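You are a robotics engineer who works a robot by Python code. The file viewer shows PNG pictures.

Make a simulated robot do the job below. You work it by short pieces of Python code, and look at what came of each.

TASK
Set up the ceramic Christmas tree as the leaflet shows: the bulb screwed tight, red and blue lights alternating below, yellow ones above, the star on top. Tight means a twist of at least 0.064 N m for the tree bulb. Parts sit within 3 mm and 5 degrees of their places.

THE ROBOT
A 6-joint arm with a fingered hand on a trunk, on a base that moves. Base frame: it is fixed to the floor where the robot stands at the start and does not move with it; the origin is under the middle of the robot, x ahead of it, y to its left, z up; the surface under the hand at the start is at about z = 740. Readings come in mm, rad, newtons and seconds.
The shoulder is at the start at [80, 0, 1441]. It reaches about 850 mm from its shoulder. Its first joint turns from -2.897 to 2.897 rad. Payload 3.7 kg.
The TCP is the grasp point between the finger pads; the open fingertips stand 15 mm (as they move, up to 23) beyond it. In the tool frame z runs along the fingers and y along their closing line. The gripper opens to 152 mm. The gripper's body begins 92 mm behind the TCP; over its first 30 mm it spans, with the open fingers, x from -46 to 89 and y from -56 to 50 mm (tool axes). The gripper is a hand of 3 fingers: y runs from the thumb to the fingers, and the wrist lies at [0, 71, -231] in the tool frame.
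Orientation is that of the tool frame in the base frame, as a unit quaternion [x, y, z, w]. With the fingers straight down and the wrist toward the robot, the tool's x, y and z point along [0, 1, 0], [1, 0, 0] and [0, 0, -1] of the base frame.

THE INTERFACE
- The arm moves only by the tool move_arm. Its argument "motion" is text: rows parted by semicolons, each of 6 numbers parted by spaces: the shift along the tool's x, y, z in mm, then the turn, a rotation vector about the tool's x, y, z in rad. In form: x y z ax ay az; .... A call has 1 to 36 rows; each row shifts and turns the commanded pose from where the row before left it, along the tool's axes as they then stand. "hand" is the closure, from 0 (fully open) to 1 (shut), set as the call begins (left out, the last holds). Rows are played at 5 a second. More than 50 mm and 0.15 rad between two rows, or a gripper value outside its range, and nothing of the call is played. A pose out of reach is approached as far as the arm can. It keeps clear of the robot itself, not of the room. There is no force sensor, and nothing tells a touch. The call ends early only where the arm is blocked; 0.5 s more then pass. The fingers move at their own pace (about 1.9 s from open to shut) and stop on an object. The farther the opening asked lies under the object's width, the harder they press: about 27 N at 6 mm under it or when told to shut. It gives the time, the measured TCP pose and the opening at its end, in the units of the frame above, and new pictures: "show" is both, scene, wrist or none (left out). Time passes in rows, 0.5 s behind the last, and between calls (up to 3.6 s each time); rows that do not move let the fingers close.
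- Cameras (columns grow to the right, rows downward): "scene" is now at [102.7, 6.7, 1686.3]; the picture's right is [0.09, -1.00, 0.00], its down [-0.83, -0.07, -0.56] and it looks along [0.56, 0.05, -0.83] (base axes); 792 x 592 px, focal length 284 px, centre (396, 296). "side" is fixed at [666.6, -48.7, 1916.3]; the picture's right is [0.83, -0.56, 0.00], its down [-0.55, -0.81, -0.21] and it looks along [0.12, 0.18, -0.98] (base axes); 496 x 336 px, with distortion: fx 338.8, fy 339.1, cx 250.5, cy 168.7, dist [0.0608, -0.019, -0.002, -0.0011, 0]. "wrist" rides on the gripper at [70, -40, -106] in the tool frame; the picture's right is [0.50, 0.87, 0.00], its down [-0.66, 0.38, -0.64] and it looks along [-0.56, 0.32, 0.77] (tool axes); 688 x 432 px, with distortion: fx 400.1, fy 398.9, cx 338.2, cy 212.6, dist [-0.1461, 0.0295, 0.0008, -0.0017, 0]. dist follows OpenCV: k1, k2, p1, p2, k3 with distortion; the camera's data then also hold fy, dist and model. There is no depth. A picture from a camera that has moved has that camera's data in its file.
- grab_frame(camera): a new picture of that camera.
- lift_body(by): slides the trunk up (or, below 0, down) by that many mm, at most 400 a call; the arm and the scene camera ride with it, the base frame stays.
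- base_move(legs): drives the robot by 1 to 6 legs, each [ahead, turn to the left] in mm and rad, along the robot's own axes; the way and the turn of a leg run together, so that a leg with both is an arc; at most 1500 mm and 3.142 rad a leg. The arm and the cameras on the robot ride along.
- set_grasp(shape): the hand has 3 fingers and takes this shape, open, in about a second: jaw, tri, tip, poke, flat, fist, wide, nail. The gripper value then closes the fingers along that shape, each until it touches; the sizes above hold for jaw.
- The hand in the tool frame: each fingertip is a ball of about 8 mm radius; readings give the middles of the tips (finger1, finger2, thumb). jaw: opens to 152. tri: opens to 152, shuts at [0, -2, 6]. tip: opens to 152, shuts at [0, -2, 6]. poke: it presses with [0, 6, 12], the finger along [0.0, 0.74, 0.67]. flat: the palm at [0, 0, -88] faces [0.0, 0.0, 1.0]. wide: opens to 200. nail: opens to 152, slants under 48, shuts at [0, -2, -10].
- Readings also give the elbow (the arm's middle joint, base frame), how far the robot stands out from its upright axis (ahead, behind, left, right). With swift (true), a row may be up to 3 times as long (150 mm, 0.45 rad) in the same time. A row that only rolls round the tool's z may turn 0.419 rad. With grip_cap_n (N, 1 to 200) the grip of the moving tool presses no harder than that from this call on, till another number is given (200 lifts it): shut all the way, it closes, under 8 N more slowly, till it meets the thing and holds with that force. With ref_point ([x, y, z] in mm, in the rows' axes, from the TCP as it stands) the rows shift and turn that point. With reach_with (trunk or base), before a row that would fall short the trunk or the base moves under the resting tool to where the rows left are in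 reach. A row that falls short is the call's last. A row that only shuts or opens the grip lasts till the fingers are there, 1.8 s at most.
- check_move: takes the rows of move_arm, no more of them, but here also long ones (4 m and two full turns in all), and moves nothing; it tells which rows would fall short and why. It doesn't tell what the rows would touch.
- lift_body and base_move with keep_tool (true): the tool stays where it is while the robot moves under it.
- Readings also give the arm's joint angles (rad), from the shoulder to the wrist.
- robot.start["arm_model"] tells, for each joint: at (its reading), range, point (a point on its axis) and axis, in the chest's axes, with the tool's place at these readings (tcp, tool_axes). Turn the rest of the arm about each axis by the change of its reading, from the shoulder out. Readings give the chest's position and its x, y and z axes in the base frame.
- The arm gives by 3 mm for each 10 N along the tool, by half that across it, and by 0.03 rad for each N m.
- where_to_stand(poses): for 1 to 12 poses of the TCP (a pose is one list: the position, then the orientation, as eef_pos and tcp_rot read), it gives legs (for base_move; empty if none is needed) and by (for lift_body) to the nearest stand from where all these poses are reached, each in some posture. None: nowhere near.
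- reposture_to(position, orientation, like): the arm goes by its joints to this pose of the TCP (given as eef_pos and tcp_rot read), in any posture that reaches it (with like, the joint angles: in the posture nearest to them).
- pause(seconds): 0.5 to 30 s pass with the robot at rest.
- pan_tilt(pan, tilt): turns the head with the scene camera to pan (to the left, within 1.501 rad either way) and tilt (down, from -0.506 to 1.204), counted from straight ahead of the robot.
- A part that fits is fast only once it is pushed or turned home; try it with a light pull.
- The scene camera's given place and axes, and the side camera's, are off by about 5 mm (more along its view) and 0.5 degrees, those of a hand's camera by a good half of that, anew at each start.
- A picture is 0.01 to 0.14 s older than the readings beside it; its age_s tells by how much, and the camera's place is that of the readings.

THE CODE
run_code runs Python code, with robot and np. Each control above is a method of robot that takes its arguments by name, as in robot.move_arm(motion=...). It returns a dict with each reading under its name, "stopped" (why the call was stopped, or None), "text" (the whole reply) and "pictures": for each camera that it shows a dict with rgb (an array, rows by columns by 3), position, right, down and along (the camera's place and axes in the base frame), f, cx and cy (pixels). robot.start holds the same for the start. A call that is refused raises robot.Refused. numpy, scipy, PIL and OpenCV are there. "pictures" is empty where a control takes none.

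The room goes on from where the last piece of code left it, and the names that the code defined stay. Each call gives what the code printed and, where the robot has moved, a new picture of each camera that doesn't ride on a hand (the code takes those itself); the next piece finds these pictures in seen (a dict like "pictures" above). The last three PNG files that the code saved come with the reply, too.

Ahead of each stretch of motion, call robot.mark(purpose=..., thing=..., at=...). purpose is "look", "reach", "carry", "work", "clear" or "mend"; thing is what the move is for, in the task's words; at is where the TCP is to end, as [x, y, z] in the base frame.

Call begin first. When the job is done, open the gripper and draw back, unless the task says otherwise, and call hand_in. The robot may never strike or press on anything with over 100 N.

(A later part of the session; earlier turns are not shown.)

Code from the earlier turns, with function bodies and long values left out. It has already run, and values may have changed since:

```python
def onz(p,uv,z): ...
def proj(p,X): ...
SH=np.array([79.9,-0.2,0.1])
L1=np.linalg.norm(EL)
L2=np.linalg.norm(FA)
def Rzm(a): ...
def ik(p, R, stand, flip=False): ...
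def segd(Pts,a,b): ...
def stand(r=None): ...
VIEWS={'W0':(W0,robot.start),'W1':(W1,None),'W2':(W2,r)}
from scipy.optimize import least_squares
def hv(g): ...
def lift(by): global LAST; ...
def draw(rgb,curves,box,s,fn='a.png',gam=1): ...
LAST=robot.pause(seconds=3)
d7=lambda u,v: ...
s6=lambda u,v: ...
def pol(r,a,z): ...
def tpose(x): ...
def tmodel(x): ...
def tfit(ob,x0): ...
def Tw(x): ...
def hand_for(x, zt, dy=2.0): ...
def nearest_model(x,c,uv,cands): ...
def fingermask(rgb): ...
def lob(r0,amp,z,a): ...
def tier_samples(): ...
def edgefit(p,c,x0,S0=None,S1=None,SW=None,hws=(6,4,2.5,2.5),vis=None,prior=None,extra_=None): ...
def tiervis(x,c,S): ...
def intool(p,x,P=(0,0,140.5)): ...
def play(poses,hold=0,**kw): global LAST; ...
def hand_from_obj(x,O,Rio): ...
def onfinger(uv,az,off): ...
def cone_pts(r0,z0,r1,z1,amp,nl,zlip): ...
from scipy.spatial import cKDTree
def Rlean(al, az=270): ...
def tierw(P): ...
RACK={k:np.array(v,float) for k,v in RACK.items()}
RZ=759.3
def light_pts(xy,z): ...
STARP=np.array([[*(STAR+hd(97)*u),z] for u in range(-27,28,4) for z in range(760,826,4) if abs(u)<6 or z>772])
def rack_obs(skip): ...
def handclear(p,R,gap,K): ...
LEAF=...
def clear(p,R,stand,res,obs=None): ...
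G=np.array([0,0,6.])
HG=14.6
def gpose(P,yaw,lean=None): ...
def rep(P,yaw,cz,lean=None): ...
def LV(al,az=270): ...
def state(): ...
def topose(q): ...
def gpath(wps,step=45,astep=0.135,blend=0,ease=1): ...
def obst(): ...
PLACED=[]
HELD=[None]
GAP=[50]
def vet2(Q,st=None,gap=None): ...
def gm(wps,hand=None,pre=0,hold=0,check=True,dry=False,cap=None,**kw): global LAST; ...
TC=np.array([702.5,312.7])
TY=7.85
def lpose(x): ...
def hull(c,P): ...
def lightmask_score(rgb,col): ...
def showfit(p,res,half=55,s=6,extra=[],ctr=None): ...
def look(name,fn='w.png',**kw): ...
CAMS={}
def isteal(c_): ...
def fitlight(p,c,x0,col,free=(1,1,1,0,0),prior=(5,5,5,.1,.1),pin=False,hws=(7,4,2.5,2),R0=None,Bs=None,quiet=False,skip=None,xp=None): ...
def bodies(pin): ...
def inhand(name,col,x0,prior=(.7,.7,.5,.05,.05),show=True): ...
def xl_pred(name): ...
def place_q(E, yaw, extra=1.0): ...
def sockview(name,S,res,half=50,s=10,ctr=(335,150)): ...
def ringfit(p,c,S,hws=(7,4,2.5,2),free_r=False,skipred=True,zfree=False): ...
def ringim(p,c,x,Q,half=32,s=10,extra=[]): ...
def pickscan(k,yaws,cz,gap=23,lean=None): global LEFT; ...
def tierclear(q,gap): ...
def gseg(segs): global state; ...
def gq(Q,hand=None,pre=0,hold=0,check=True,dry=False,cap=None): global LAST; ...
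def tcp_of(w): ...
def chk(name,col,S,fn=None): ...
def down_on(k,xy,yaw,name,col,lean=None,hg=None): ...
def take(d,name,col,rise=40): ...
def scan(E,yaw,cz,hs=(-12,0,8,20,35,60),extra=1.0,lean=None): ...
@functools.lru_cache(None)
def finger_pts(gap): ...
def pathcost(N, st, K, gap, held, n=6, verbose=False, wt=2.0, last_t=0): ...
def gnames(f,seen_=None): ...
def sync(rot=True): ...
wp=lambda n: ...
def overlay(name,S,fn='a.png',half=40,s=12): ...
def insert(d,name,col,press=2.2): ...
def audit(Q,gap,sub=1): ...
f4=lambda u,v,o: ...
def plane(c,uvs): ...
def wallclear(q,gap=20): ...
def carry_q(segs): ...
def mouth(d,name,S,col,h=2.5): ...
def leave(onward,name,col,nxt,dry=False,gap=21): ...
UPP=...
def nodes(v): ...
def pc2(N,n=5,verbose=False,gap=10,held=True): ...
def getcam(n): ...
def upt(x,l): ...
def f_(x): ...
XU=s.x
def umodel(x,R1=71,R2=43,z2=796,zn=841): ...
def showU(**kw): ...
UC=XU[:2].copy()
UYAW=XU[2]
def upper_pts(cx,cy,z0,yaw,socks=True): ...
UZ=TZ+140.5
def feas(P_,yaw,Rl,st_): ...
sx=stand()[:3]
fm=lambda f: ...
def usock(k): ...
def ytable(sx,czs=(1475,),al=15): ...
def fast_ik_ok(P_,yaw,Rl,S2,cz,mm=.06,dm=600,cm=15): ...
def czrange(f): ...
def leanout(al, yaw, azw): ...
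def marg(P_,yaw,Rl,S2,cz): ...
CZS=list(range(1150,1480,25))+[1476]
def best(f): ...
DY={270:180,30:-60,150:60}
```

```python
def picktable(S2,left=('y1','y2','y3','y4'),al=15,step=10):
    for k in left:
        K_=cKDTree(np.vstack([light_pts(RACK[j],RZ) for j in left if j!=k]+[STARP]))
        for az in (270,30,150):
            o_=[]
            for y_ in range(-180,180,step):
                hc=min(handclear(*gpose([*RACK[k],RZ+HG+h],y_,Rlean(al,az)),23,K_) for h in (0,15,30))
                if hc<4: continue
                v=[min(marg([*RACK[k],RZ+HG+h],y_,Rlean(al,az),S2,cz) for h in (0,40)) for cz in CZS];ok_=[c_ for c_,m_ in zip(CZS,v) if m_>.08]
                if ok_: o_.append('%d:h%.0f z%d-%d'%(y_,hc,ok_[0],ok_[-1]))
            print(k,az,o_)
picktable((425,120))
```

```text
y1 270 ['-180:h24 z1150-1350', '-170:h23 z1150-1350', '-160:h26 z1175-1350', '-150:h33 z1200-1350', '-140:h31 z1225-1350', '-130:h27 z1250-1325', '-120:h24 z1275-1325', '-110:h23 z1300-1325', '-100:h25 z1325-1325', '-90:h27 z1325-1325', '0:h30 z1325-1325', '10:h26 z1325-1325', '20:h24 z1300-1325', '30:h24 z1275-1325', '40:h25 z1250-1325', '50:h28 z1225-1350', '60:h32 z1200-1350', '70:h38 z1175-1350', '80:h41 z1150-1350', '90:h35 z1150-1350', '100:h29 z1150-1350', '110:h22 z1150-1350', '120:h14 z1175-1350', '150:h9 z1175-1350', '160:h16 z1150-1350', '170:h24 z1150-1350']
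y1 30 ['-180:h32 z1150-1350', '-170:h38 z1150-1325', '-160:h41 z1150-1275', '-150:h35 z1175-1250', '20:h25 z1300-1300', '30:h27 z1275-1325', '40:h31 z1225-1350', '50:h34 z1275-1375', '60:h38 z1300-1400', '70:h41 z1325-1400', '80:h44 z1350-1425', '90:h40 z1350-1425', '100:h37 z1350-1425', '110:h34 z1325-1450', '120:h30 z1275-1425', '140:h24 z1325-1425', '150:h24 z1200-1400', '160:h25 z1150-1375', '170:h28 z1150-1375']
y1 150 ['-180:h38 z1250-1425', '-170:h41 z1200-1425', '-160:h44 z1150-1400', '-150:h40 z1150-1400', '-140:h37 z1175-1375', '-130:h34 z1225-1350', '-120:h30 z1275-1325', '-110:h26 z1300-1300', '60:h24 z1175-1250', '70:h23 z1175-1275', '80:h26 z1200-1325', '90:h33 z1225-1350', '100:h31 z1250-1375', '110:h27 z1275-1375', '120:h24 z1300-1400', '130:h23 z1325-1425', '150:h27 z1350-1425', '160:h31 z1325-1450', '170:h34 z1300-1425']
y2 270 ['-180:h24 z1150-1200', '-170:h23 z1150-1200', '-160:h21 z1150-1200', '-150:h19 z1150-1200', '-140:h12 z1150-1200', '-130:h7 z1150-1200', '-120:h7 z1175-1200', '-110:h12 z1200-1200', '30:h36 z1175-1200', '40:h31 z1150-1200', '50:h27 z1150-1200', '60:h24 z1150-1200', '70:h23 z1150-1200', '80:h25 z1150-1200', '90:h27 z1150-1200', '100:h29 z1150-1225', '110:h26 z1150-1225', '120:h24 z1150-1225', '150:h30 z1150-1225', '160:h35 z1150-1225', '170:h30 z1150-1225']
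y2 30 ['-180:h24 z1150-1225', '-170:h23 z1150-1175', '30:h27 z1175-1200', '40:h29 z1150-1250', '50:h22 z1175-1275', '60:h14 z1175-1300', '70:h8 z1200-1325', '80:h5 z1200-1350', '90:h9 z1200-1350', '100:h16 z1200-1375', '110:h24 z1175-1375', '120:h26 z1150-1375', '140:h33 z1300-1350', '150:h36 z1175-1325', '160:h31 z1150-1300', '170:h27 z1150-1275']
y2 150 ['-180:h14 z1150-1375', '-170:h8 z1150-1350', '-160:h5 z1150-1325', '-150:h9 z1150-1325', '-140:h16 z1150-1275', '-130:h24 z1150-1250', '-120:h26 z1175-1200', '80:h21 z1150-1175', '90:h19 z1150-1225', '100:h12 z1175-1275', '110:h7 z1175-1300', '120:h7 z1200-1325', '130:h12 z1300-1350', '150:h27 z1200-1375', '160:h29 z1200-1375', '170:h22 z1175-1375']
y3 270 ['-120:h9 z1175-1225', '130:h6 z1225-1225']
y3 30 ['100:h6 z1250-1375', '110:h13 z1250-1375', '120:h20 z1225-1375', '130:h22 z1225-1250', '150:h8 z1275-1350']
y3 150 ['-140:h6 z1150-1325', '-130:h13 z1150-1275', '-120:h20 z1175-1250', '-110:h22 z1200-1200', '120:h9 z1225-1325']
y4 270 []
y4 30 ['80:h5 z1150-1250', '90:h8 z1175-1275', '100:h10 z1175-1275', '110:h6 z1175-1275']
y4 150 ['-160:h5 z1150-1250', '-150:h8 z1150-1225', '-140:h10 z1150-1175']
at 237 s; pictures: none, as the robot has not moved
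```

```python
HELD[0]=None
PLACED[:]=[P_ for P_ in PLACED if P_ is not UPP];UPP=upper_pts(*UC,740,UYAW);PLACED+= [UPP,light_pts([688.7,418.3],819.8)]
def sim_legs(st_,legs,n=12):
    x_,y_,h_=st_[:3];out=[]
    for a_,t_ in legs:
        for i in range(n):
            hm=h_+t_/n/2;x_+=a_/n*np.cos(hm);y_+=a_/n*np.sin(hm);h_+=t_/n;out.append((x_,y_,h_))
    return np.array(out)
st0=stand();print(st0)
def f_(v):
    e=sim_legs(st0,[(v[0],-.6),(0,v[1]),(v[2],.15-st0[2]+.6-v[1])])[-1];return [e[0]+80*np.cos(e[2])-425,e[1]+80*np.sin(e[2])-120,(v[1]-1.17)*300]
v=least_squares(f_,[-200,1.1,200]).x;LEGS=[(v[0],-.6),(0,v[1]),(v[2],.15-st0[2]+.6-v[1])];print(LEGS)
tr=sim_legs(st0,LEGS)
hv_=Rzm(-st0[2])[:2,:2]@(np.array([690,440])-st0[:2])
for e in tr[2::3]:
    R2=Rzm(e[2])[:2,:2];cs=[e[:2]+R2@[-50,s_*115] for s_ in (1,-1)];hp=e[:2]+R2@hv_
    print(e.round(2),'column-table',[round(420-.125*(c_[1]+397)-c_[0]) for c_ in cs],'legs',[round(np.linalg.norm(e[:2]-l_)-268) for l_ in ([445,-323],[310,728])],'hand',hp.round(),'wall',round(985-hp[0]-.125*hp[1]))
onw=[([([688,440,938],-68,LV(4))],dict(step=30,ease=0))]
Qx=leave(onw,'R2g','r','upper tier',dry=True)
```

```text
(345.6, -35.1, np.float64(-0.2055340713009253), 1338.2)
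[(np.float64(-203.26680663767402), -0.6), (0, np.float64(1.17)), (np.float64(181.81903158285203), np.float64(-0.21446592869907466))]
[296.81 -21.04  -0.36] column-table [67, 174] legs [68, 481] hand [708. 397.] wall 227
[250.67   0.15  -0.51] column-table [92, 229] legs [109, 462] hand [720. 352.] wall 221
[208.21  28.    -0.66] column-table [113, 276] legs [155, 439] hand [725. 306.] wall 222
[170.4   61.88  -0.81] column-table [129, 315] legs [205, 413] hand [723. 260.] wall 230
[170.4   61.88  -0.51] column-table [164, 302] legs [205, 413] hand [642. 410.] wall 291
[170.4   61.88  -0.22] column-table [200, 279] legs [205, 413] hand [522. 532.] wall 397
[170.4   61.88   0.07] column-table [236, 249] legs [205, 413] hand [371. 613.] wall 537
[170.4   61.88   0.36] column-table [269, 214] legs [205, 413] hand [204. 648.] wall 700
[213.28  76.93   0.31] column-table [218, 176] legs [194, 390] hand [278. 660.] wall 624
[256.91  89.67   0.26] column-table [168, 137] legs [186, 373] hand [353. 669.] wall 548
[301.16 100.05   0.2 ] column-table [116, 98] legs [179, 360] hand [428. 673.] wall 473
[345.9  108.04   0.15] column-table [64, 58] legs [174, 353] hand [503. 673.] wall 397
vet 6 rows: joints 0.48 reach 596 leaflet 66 hand 1 (row 0) held 99 forearm 99
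[690. 420. 843. -82.] lean 16 j 0.58 d 596 leaf 88 tier 0.8 placed 3.1
[689. 423. 862. -82.] lean 16 j 0.56 d 591 leaf 86 tier 4.1 placed 11.1
[689. 429. 887. -77.] lean 12 j 0.62 d 574 leaf 71 tier 19.2 placed 32.4
[688. 434. 913. -73.] lean 8 j 0.55 d 559 leaf 66 tier 37.9 placed 56.4
[688. 438. 930. -70.] lean 5 j 0.50 d 552 leaf 66 tier 50.5 placed 72.7
[688. 440. 938. -68.] lean 4 j 0.48 d 549 leaf 67 tier 56.8 placed 81.0
wall 149.81696383635042
at 237 s; pictures: none, as the robot has not moved
```

```python
sync(False);q=state();out=-Rzm(np.radians(q[3]))[:,0]
Q=gseg([([(q[:3]+out*1.2+[0,0,9],q[3],q[4:])],dict(step=10)),([(q[:3]+out*4+[0,0,28],q[3],q[4:])],dict(step=20)),([([688,440,930],-68,LV(4))],dict(step=30,ease=0))])
robot.mark(purpose='clear',thing='red light',at=tcp_of(Q[-1]))
gq(Q,hand=hv(21),pre=1)
p,c=look('R2g',fn='b.png')
robot.mark(purpose='reach',thing='upper tier',at=[503,673,1074])
lift(138)
LAST=robot.base_move(legs=[[float(a_),float(t_)] for a_,t_ in LEGS]);print(LAST['text'])
sync();print(stand(),state())
p,c=look('U0')
```

```text
vet 5 rows: joints 0.50 reach 596 leaflet 65 hand 1 (row 0) held 99 forearm 99
t 239.4 cmd [687.84 440.39 935.99] yaw -68.0 | cam [-2.1  0.8  1.2] eef [-2.6  1.6 -0.5] fk [-1.5  1.3 -0.3] | rot [-0. -6. -2.] gap 20.5 cz 1338.2 
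t 241.6 cmd [ 687.84  440.39 1073.99] yaw -68.0 | cam [-3.   1.8 -0.4] eef [-2.2  0.2 -1.5] fk [-2.4  2.5 -0.7] | rot [-4. -4. -3.] gap 20.5 cz 1475.9 
time: 248.2
eef_pos: [520.4, 664.5, 1074.3]
tcp_rot: [0.939, 0.342, 0.013, 0.034]
finger_gap: 20.5
shape: jaw
fingertips: [[16.4, 9.4, 6.2], [-15.7, 8.8, 5.6], [-0.4, -19.2, 5.4]]
joint angles: [-1.211, 0.782, 0.0, 1.114, 0.494, -1.504, 2.262]
elbow: [490.9, 371.3, 1261.2]
trunk travel left (down, up): [-836.0, 4.0]
robot x, y, heading: [344.5, 103.1, 0.107]
stands out: [322.0, 268.0, 644.0, 304.0]
chest position: [347.6, 105.1, 1476.5]
chest axes: [[0.9937, 0.1121, -0.0011], [-0.1121, 0.9937, -0.0002], [0.0011, 0.0003, 1.0]]
head pan, tilt: [0.089, 0.979]
(347.6, 105.1, np.float64(0.11233577603888546), 1476.5) [ 521.21  663.67 1068.17  -50.     -0.07    0.      0.  ]
at 248 s; pictures: scene, side, b.png, w.png
```

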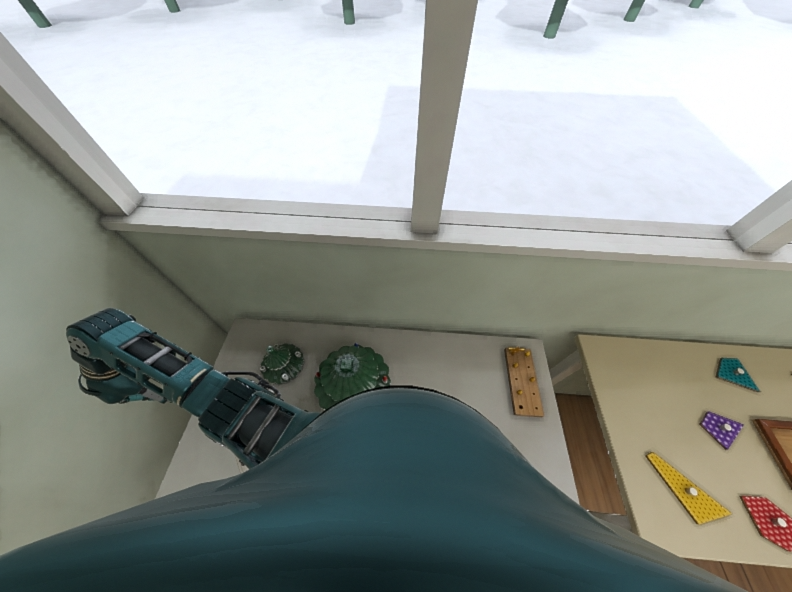

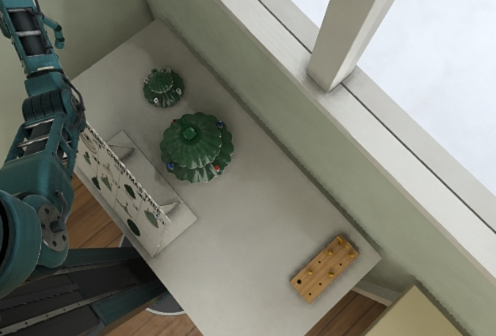

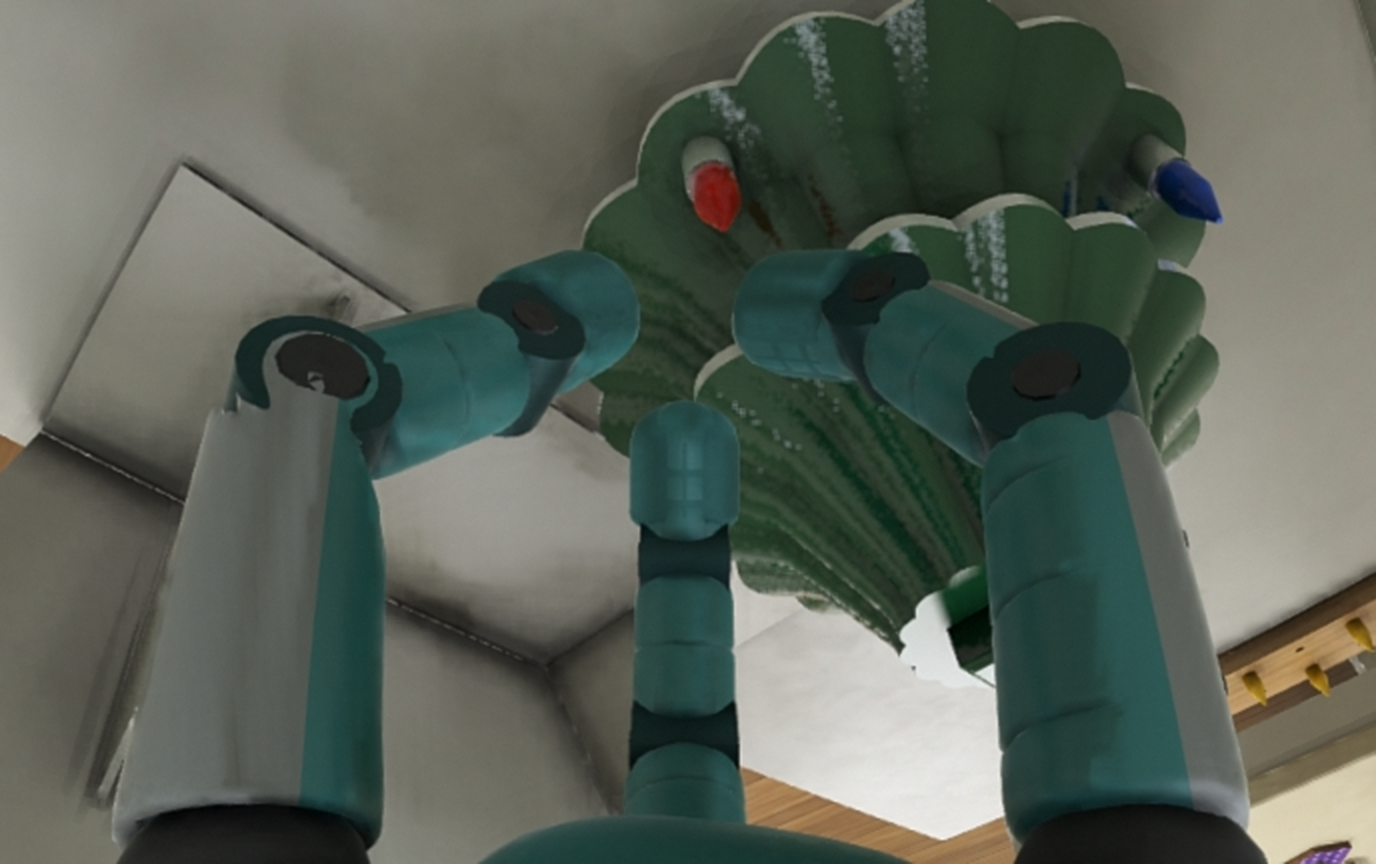

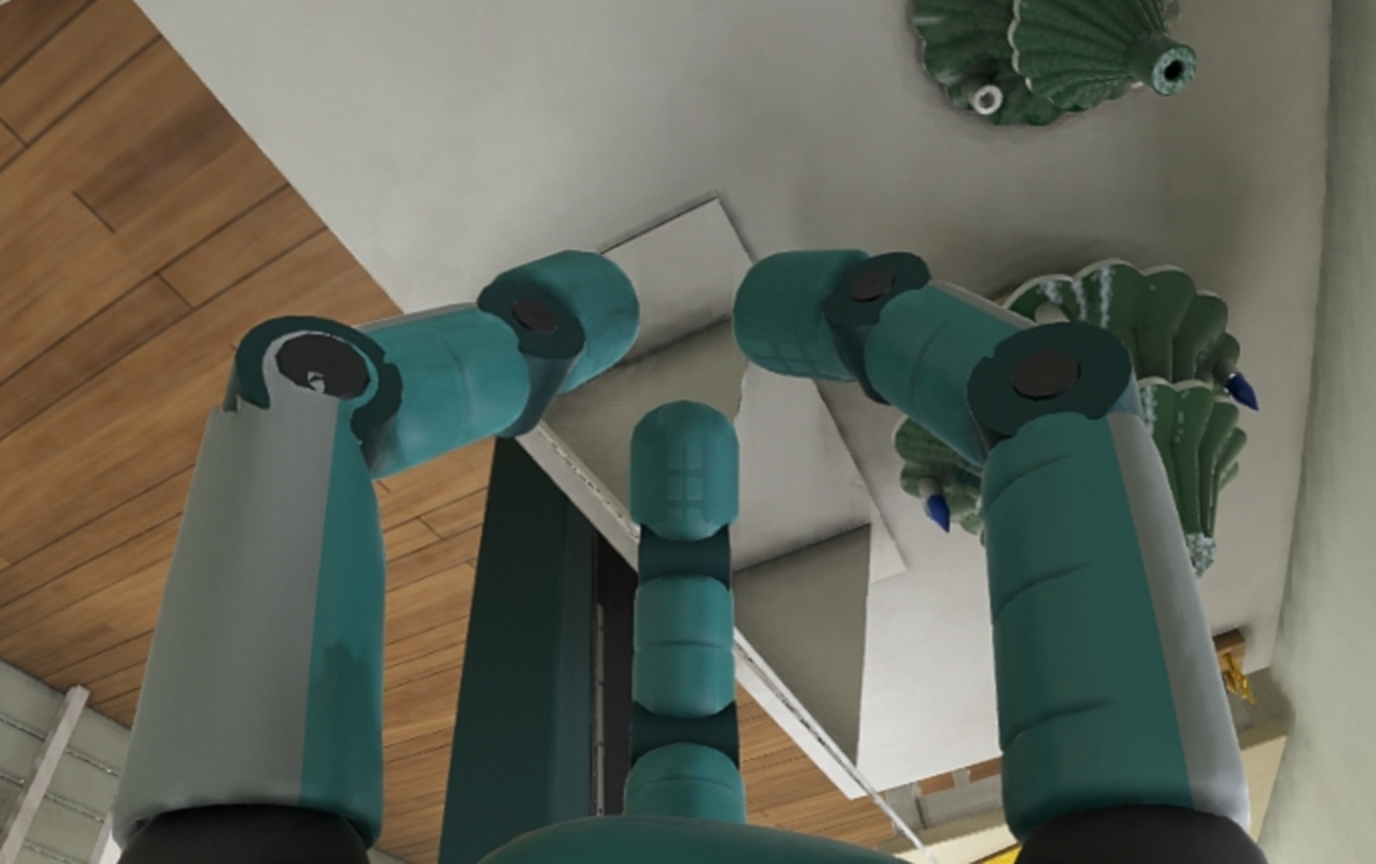

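```python
sx=stand()[:3]
def fm2(P_,yaw,Rl,cz):
    st_=(*sx,cz);p_,R_=gpose(P_,yaw,Rl);r_1=ik(p_,R_,st_)
    return 'x' if r_1 is None else 'm%.2f d%.0f c%.0f j7 %.1f'%(r_1[3],r_1[4],clear(p_,R_,st_,r_1),r_1[0][6])
I3=np.eye(3);dU=(TY+45-UYAW)%90;print(dU)
for y_ in (-40,-47,-54):
    print(y_,[(cz,fm2([*UC,855],y_,I3,cz),fm2([*UC,900],y_,I3,cz)) for cz in (1300,1330,1360)])
    print('   place',[fm2([*TC,UZ+115+h],y_+dU-90,I3,1476) for h in (-3,15,30)])
print([ (k,az,fm2(usock(k)+[0,0,HG+h],52.85+90*k+DY[az],Rlean(15,az),1476)) for k,az in ((0,270),(1,150),(2,30),(3,270),(3,30)) for h in (28,)])
```

```text
15.62502700503076
-40 [(1300, 'm0.41 d591 c95 j7 1.6', 'm0.28 d576 c94 j7 1.7'), (1330, 'm0.47 d602 c131 j7 1.5', 'm0.36 d586 c116 j7 1.6'), (1360, 'x', 'm0.47 d596 c147 j7 1.6')]
   place ['m0.33 d342 c82 j7 2.7', 'm0.27 d332 c81 j7 2.7', 'm0.21 d325 c81 j7 2.7']
-47 [(1300, 'm0.45 d583 c80 j7 1.7', 'm0.32 d568 c82 j7 1.8'), (1330, 'm0.55 d594 c108 j7 1.6', 'm0.40 d577 c102 j7 1.8'), (1360, 'm0.28 d607 c166 j7 1.5', 'm0.50 d588 c129 j7 1.7')]
   place ['m0.23 d339 c83 j7 2.8', 'm0.21 d328 c82 j7 2.8', 'm0.19 d321 c81 j7 2.8']
-54 [(1300, 'm0.49 d575 c67 j7 1.9', 'm0.37 d560 c71 j7 2.0'), (1330, 'm0.59 d586 c92 j7 1.8', 'm0.45 d569 c89 j7 1.9'), (1360, 'm0.53 d599 c129 j7 1.7', 'm0.54 d580 c114 j7 1.8')]
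   place ['m0.12 d336 c84 j7 2.9', 'm0.11 d325 c82 j7 2.9', 'm0.09 d318 c82 j7 2.9']
[(0, 270, 'm0.09 d453 c101 j7 2.9'), (1, 150, 'm0.38 d371 c98 j7 -2.6'), (2, 30, 'm0.22 d308 c103 j7 -2.3'), (3, 270, 'm0.15 d425 c88 j7 -2.2'), (3, 30, 'm0.22 d447 c88 j7 2.2')]
at 248 s; pictures: none, as the robot has not moved
```

```python
dz=stand()[3]-1340;sync()
w=([*UC,900+dz],-46,np.zeros(3))
Q=gpath([w],step=45,ease=1)
robot.mark(purpose='reach',thing='upper tier',at=[*UC,906])
gq(Q,hand=hv(38));lift(-dz)
p,c=look('U1')
def uover(name,x,fn='a.png',box=(180,20,520,300),s=4):
    c_=CAMS[name][0];draw(VIEWS[name][0]['rgb'],[(proj(c_,C_),(255,255,0)) for C_ in umodel(x,zn=847)],box,s,None,.7).save(fn)
uover('U1',XU)
```

```text
vet 6 rows: joints 0.42 reach 582 leaflet 125 hand 159 (row 5) held 99 forearm 99
t 249.9 cmd [ 724.96  585.32 1042.5 ] yaw -46.0 | cam [-2.4  0.4  1.8] eef [-2.5 -0.2  0.9] fk [-3.4  0.5  0.1] | rot [-7. -1. -2.] gap 37.0 cz 1475.8 
t 252.2 cmd [724.96 585.32 906.  ] yaw -46.0 | cam [-2.1  0.   2.4] eef [-2.1  1.3  1.1] fk [-2.3  0.2  1.9] | rot [ 1.  1. -3.] gap 37.0 cz 1339.8
at 252 s; pictures: scene, side, w.png, a.png
```

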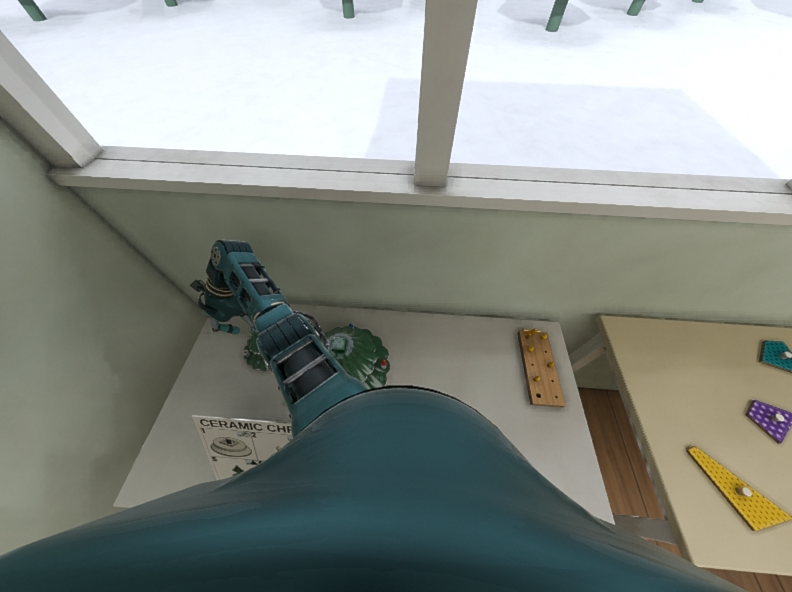

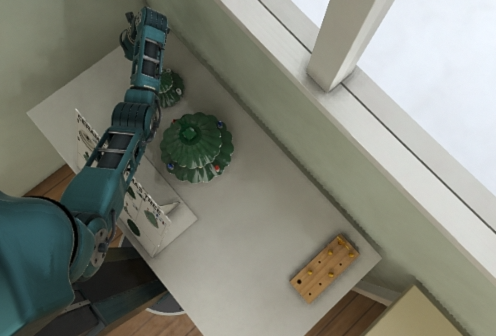

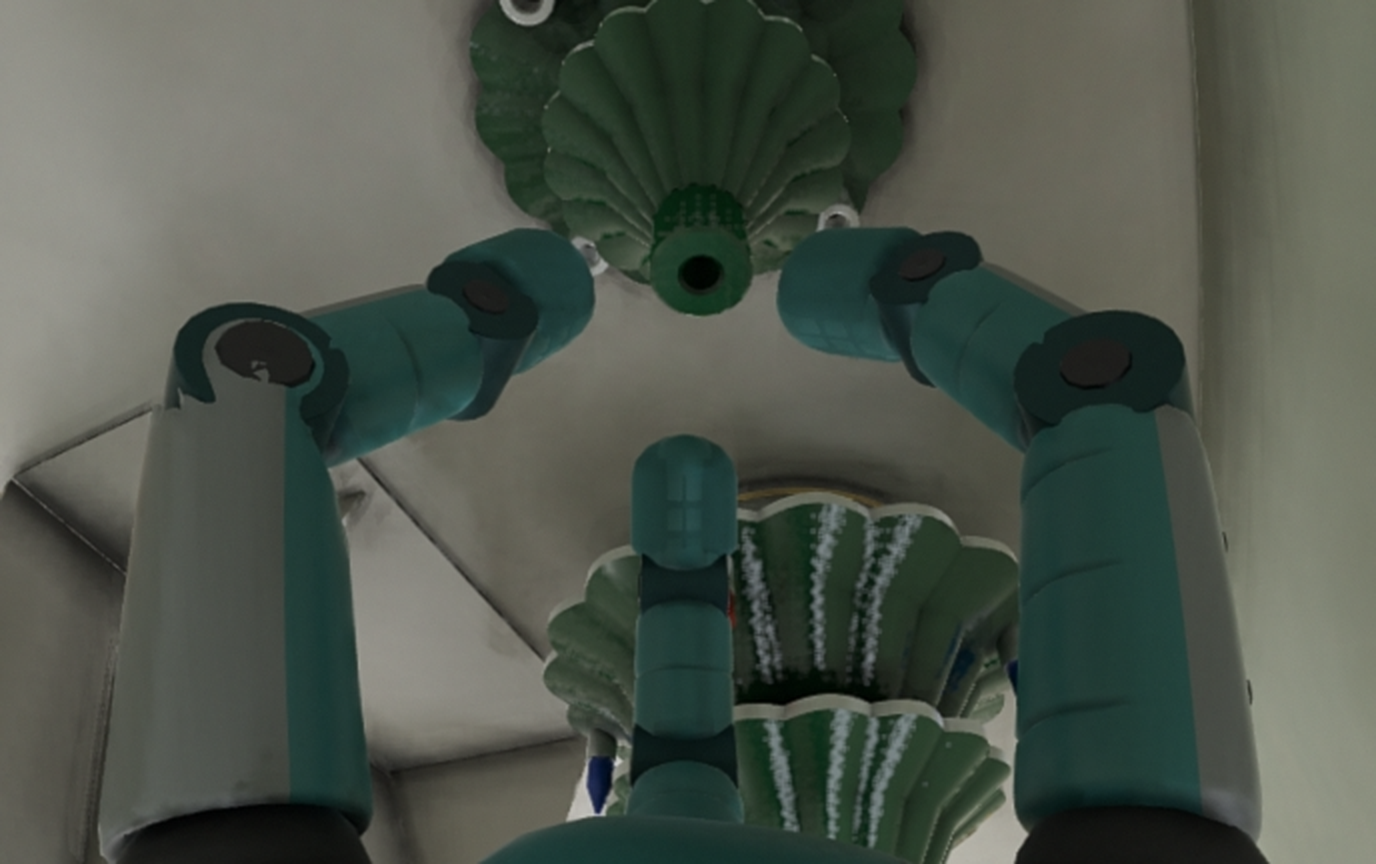

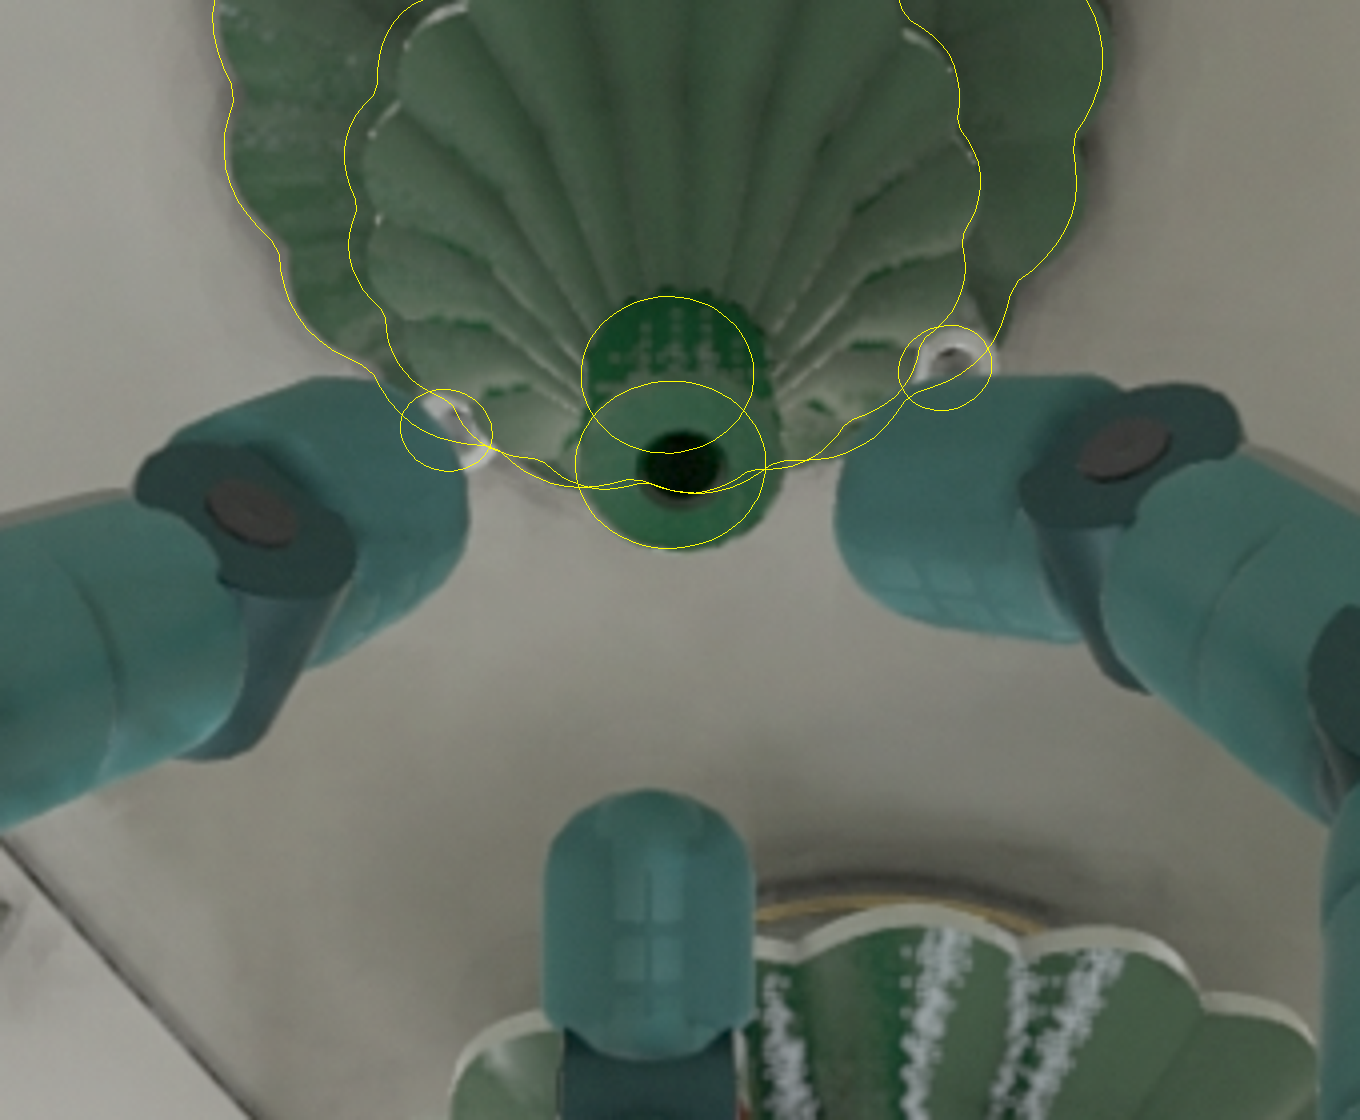

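```python
Tp=onz(c,(180+681/4-.5,20+467/4-.5),XU[5]);print(Tp)
PLACED[:]=[P_ for P_ in PLACED if P_ is not UPP]
sync();w=([Tp[0],Tp[1],855],-46,np.zeros(3))
robot.mark(purpose='reach',thing='upper tier',at=tcp_of(w));gm([w],step=14,hand=hv(32))
p,c=look('U2');uover('U2',np.r_[Tp[:2],XU[2:]])
print(CAMS['U2'][1]+CAMS['U2'][2]@G)
```

```text
[726.   585.16 868.49]
vet 5 rows: joints 0.44 reach 600 leaflet 111 hand 117 (row 4) held 99 forearm 99
t 253.7 cmd [726.   585.16 861.  ] yaw -46.0 | cam [-0.  -1.4  0.6] eef [-0.6  0.  -1.1] fk [-0.6  0.4 -0.3] | rot [ 1.  2. -3.] gap 32.3 cz 1339.8 
[725.58 584.82 854.75]
at 254 s; pictures: scene, side, w.png, a.png
```

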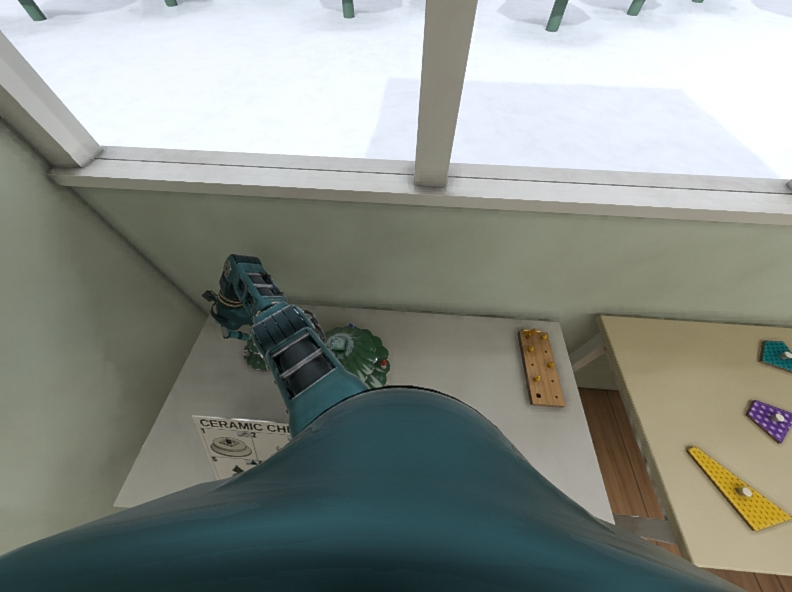

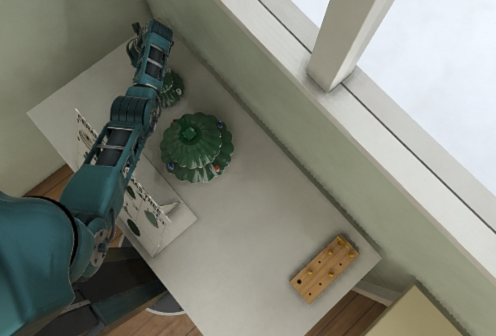

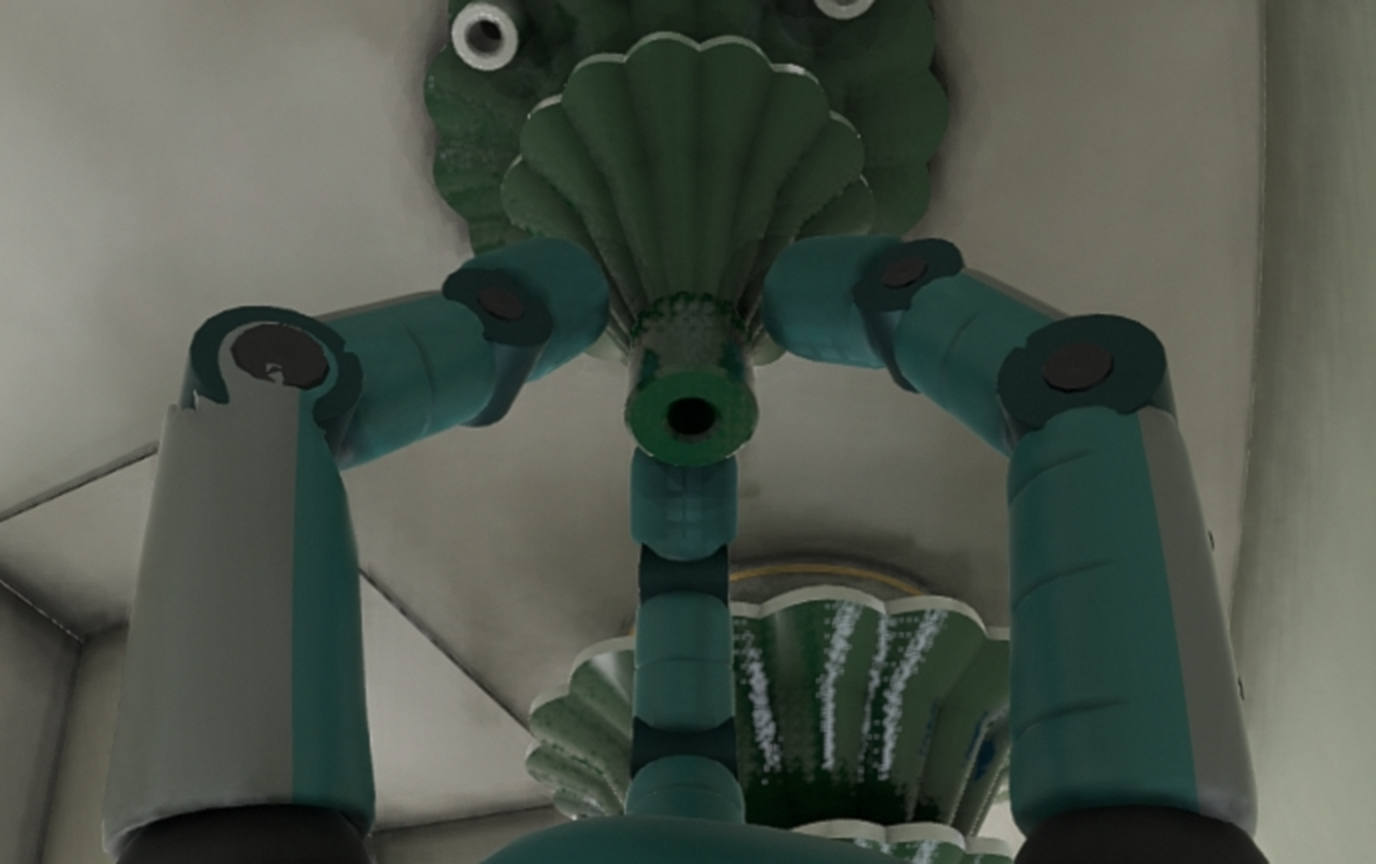

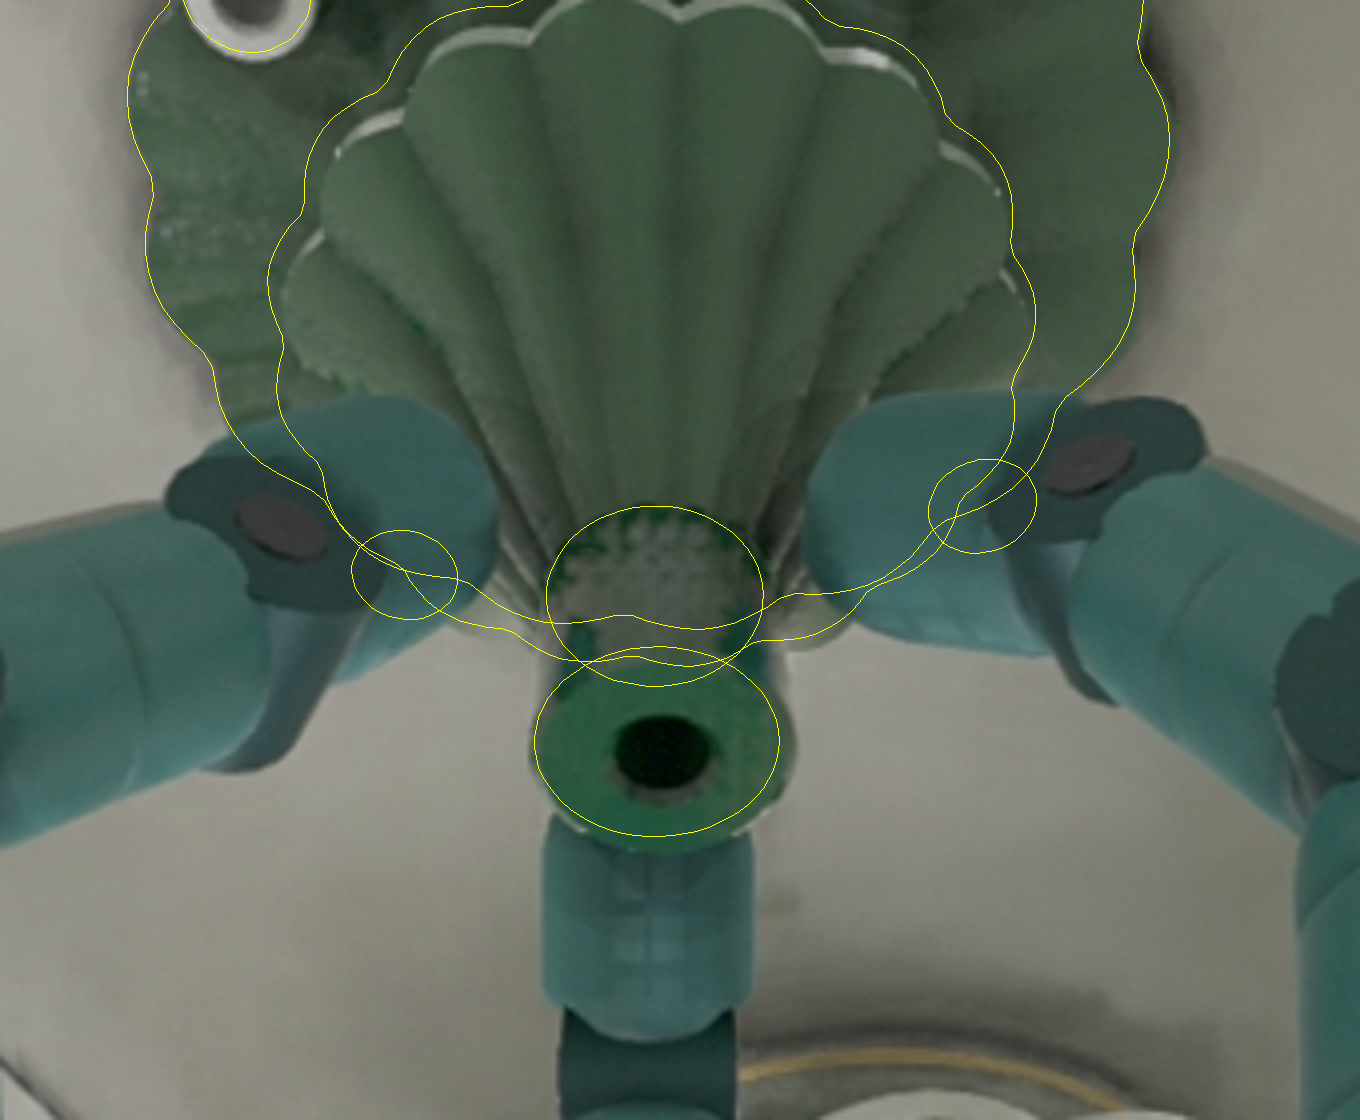

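```python
Tp=onz(c,(345.25,208.75),XU[5]);Gn=CAMS['U2'][1]+CAMS['U2'][2]@G;d=np.r_[Tp[:2]-Gn[:2],0];print(Tp,d)
sync(False);q=state();w=(q[:3]+d*.8,q[3],q[4:])
robot.mark(purpose='reach',thing='upper tier',at=tcp_of(w));gm([w],hand=1,cap=24,hold=4,check=False);GAP[0]=19
print(LAST['fingertips'])
p,c=look('U3',fn='b.png')
sync(False);q=state();w=(q[:3]+[0,0,22],q[3],q[4:])
robot.mark(purpose='carry',thing='upper tier',at=tcp_of(w));gm([w],step=7,check=False);print(LAST['fingertips'])
p,c=look('U4')
```

```text
[726.15 583.99 868.49] [ 0.57 -0.83  0.  ]
vet 1 rows: joints 0.52 reach 600 leaflet 125 hand 116 (row 0) held 99 forearm 99
t 255.4 cmd [726.05 584.15 860.75] yaw -46.0 | cam [-0.1  0.  -0.4] eef [-0.5  0.1 -2.1] fk [-0.5 -0.1 -1.2] | rot [ 0.  1. -3.] gap 18.3 cz 1339.8 
[[14.7, 8.4, 5.9], [-13.0, 7.1, 6.1], [-0.1, -17.4, 4.8]]
vet 5 rows: joints 0.50 reach 599 leaflet 115 hand 120 (row 0) held 99 forearm 99
t 256.6 cmd [725.69 584.19 881.52] yaw -46.0 | cam [-2.3 -0.6  1.4] eef [-1.4  0.6 -0.5] fk [-0.3  0.9  1.2] | rot [ 1. -0. -2.] gap 18.3 cz 1339.8 
[[14.7, 8.4, 5.9], [-12.5, 7.4, 5.4], [0.0, -15.9, 5.3]]
at 257 s; pictures: scene, side, b.png, w.png
```

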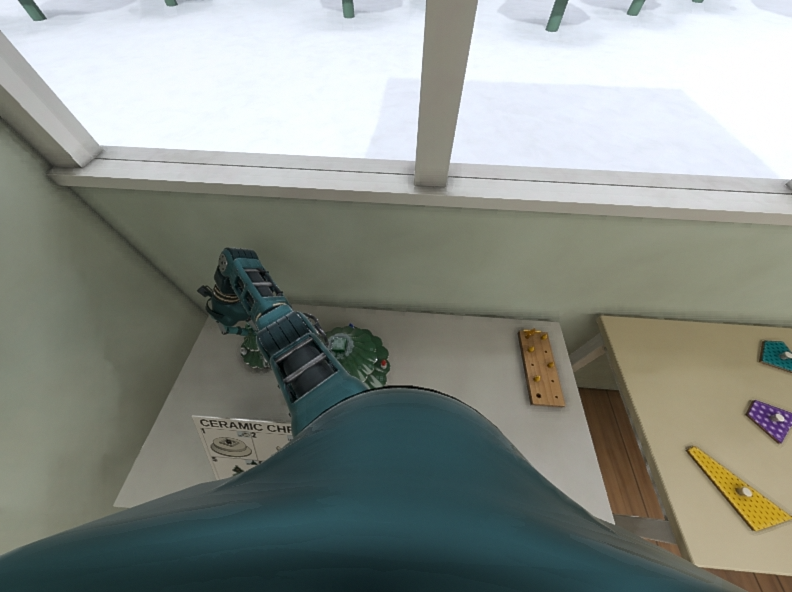

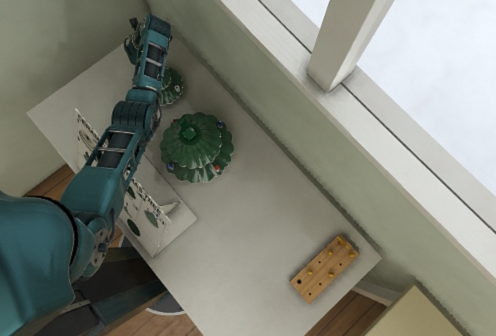

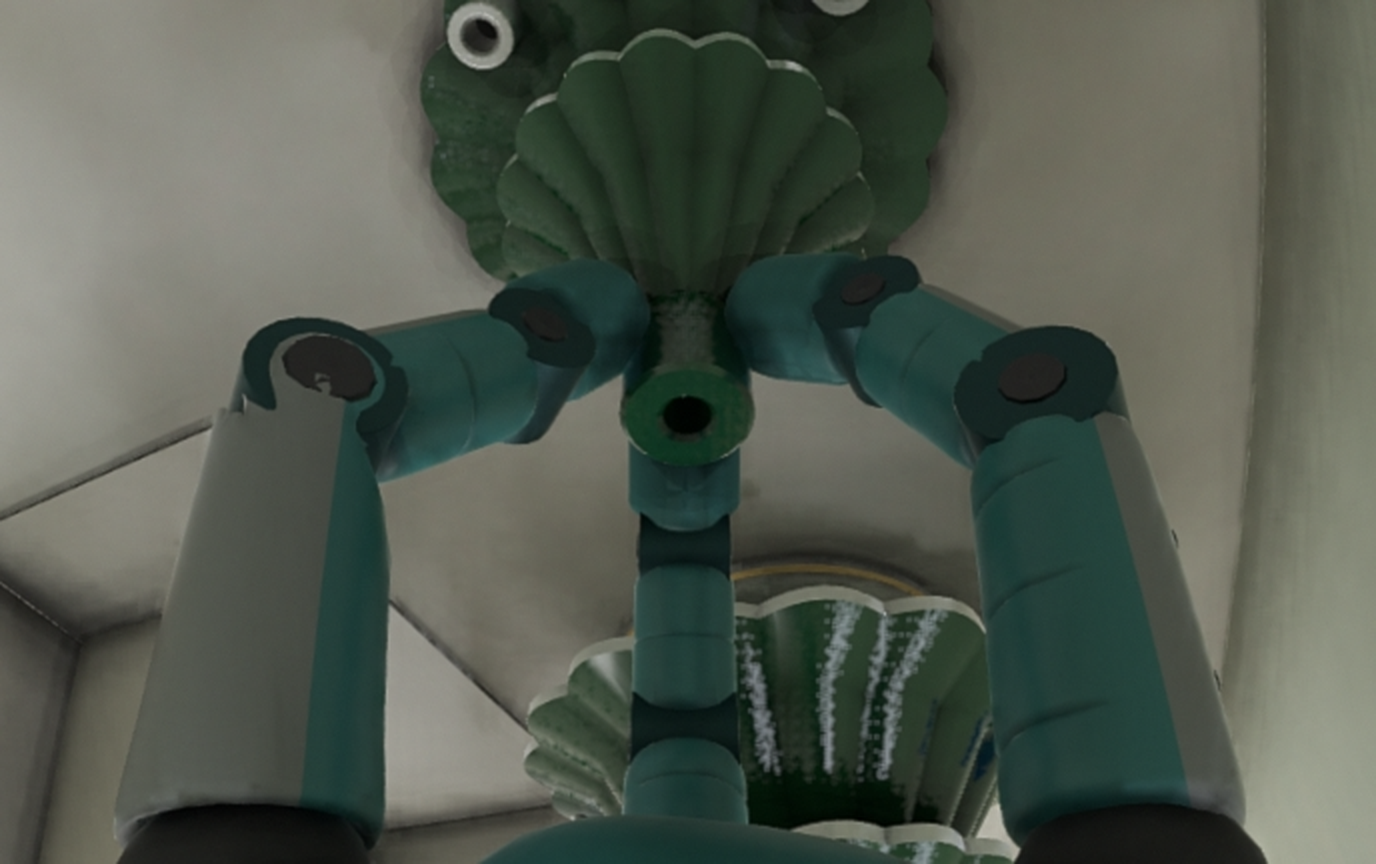

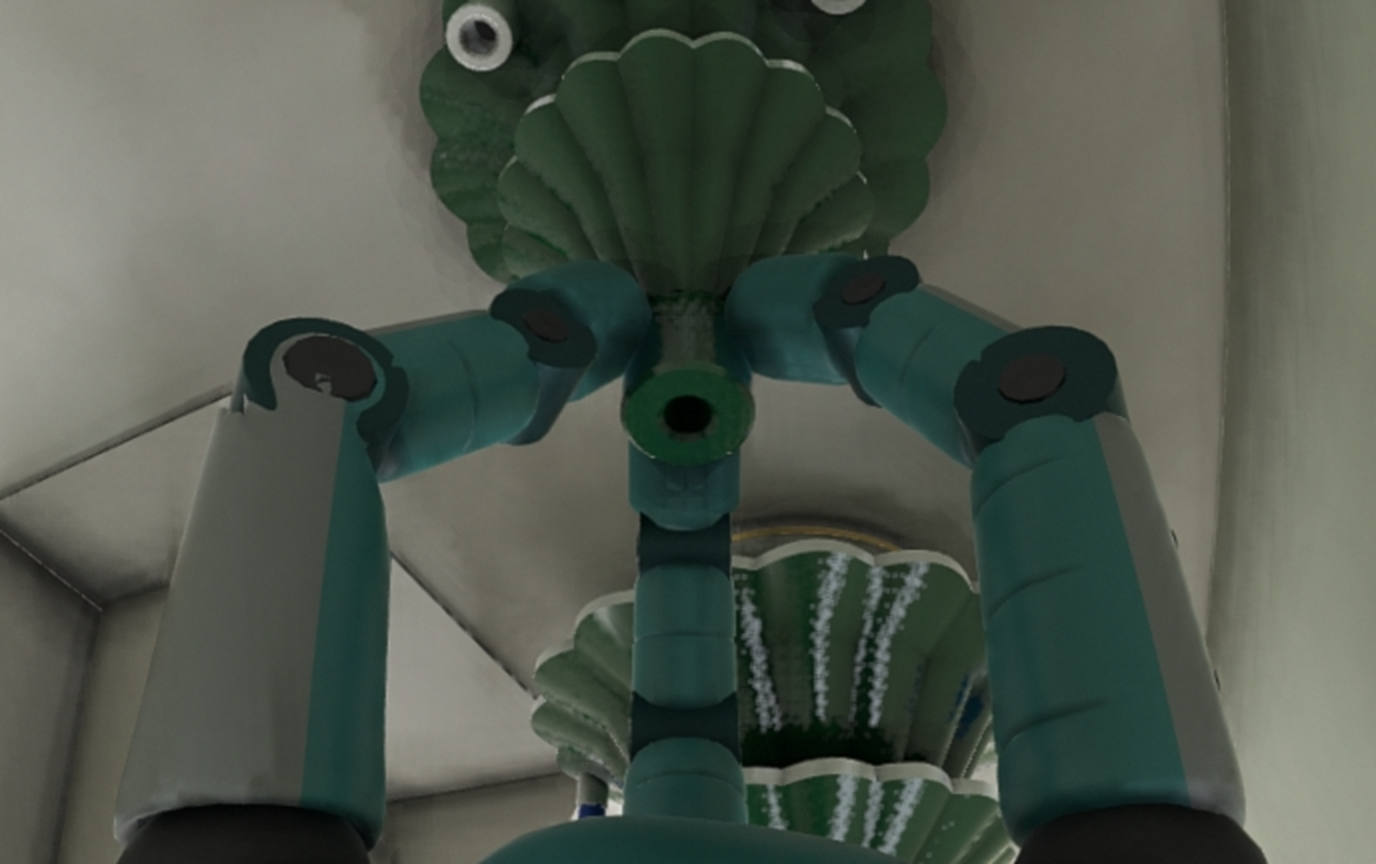

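```python
def px(u,v): return np.array([(u+.5)/2-.5,(v+.5)/2-.5])
c2=CAMS['U2'][0];p2=VIEWS['U2'][0]
xs,_=ringfit(p2,c2,onz(c2,px(485,36),768.0),free_r=False)
print('socket az',np.degrees(np.arctan2(xs[1]-Tp[1],xs[0]-Tp[0])),'r',np.linalg.norm(xs[:2]-Tp[:2]))
FU=[((485,36),768),((843,10),768),((697,47),801),((626,60),801),((772,67),801),((560,100),801),((828,113),801),((521,158),801),((865,178),801),((438,140),745),((938,152),745),((441,52),745),((931,60),745),((470,228),745),((692,415),868.5),((630,415),868),((757,412),868)]
UV2=np.array([px(*u) for u,_ in FU]);XW=np.array([onz(c2,u,z) for u,(_,z) in zip(UV2,FU)])
for X_ in XW: print('r %.1f az %.1f (mod 22.5: %.1f)'%(np.linalg.norm(X_[:2]-Tp[:2]),np.degrees(np.arctan2(X_[1]-Tp[1],X_[0]-Tp[0])),(np.degrees(np.arctan2(X_[1]-Tp[1],X_[0]-Tp[0]))-UYAW)%22.5))
```

```text
ring [689.16 633.04 768.     8.     3.8 ] n [np.int64(62), np.int64(72), np.int64(18)] med res 0.30
socket az 127.01657283813002 r 61.43515936307315
r 61.4 az 126.7 (mod 22.5: 22.0)
r 57.0 az 33.6 (mod 22.5: 18.8)
r 42.1 az 71.8 (mod 22.5: 12.1)
r 41.4 az 92.0 (mod 22.5: 9.8)
r 41.8 az 49.9 (mod 22.5: 12.7)
r 41.2 az 114.9 (mod 22.5: 10.1)
r 41.2 az 28.1 (mod 22.5: 13.4)
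r 41.0 az 137.2 (mod 22.5: 10.0)
r 41.9 az 3.7 (mod 22.5: 11.5)
r 71.8 az 161.6 (mod 22.5: 11.9)
r 73.9 az -16.1 (mod 22.5: 14.2)
r 72.5 az 141.2 (mod 22.5: 14.0)
r 72.3 az 5.5 (mod 22.5: 13.3)
r 71.2 az -175.1 (mod 22.5: 12.7)
r 0.7 az 60.4 (mod 22.5: 0.7)
r 10.0 az 162.8 (mod 22.5: 13.1)
r 10.9 az -11.2 (mod 22.5: 19.1)
at 257 s; pictures: none, as the robot has not moved
```

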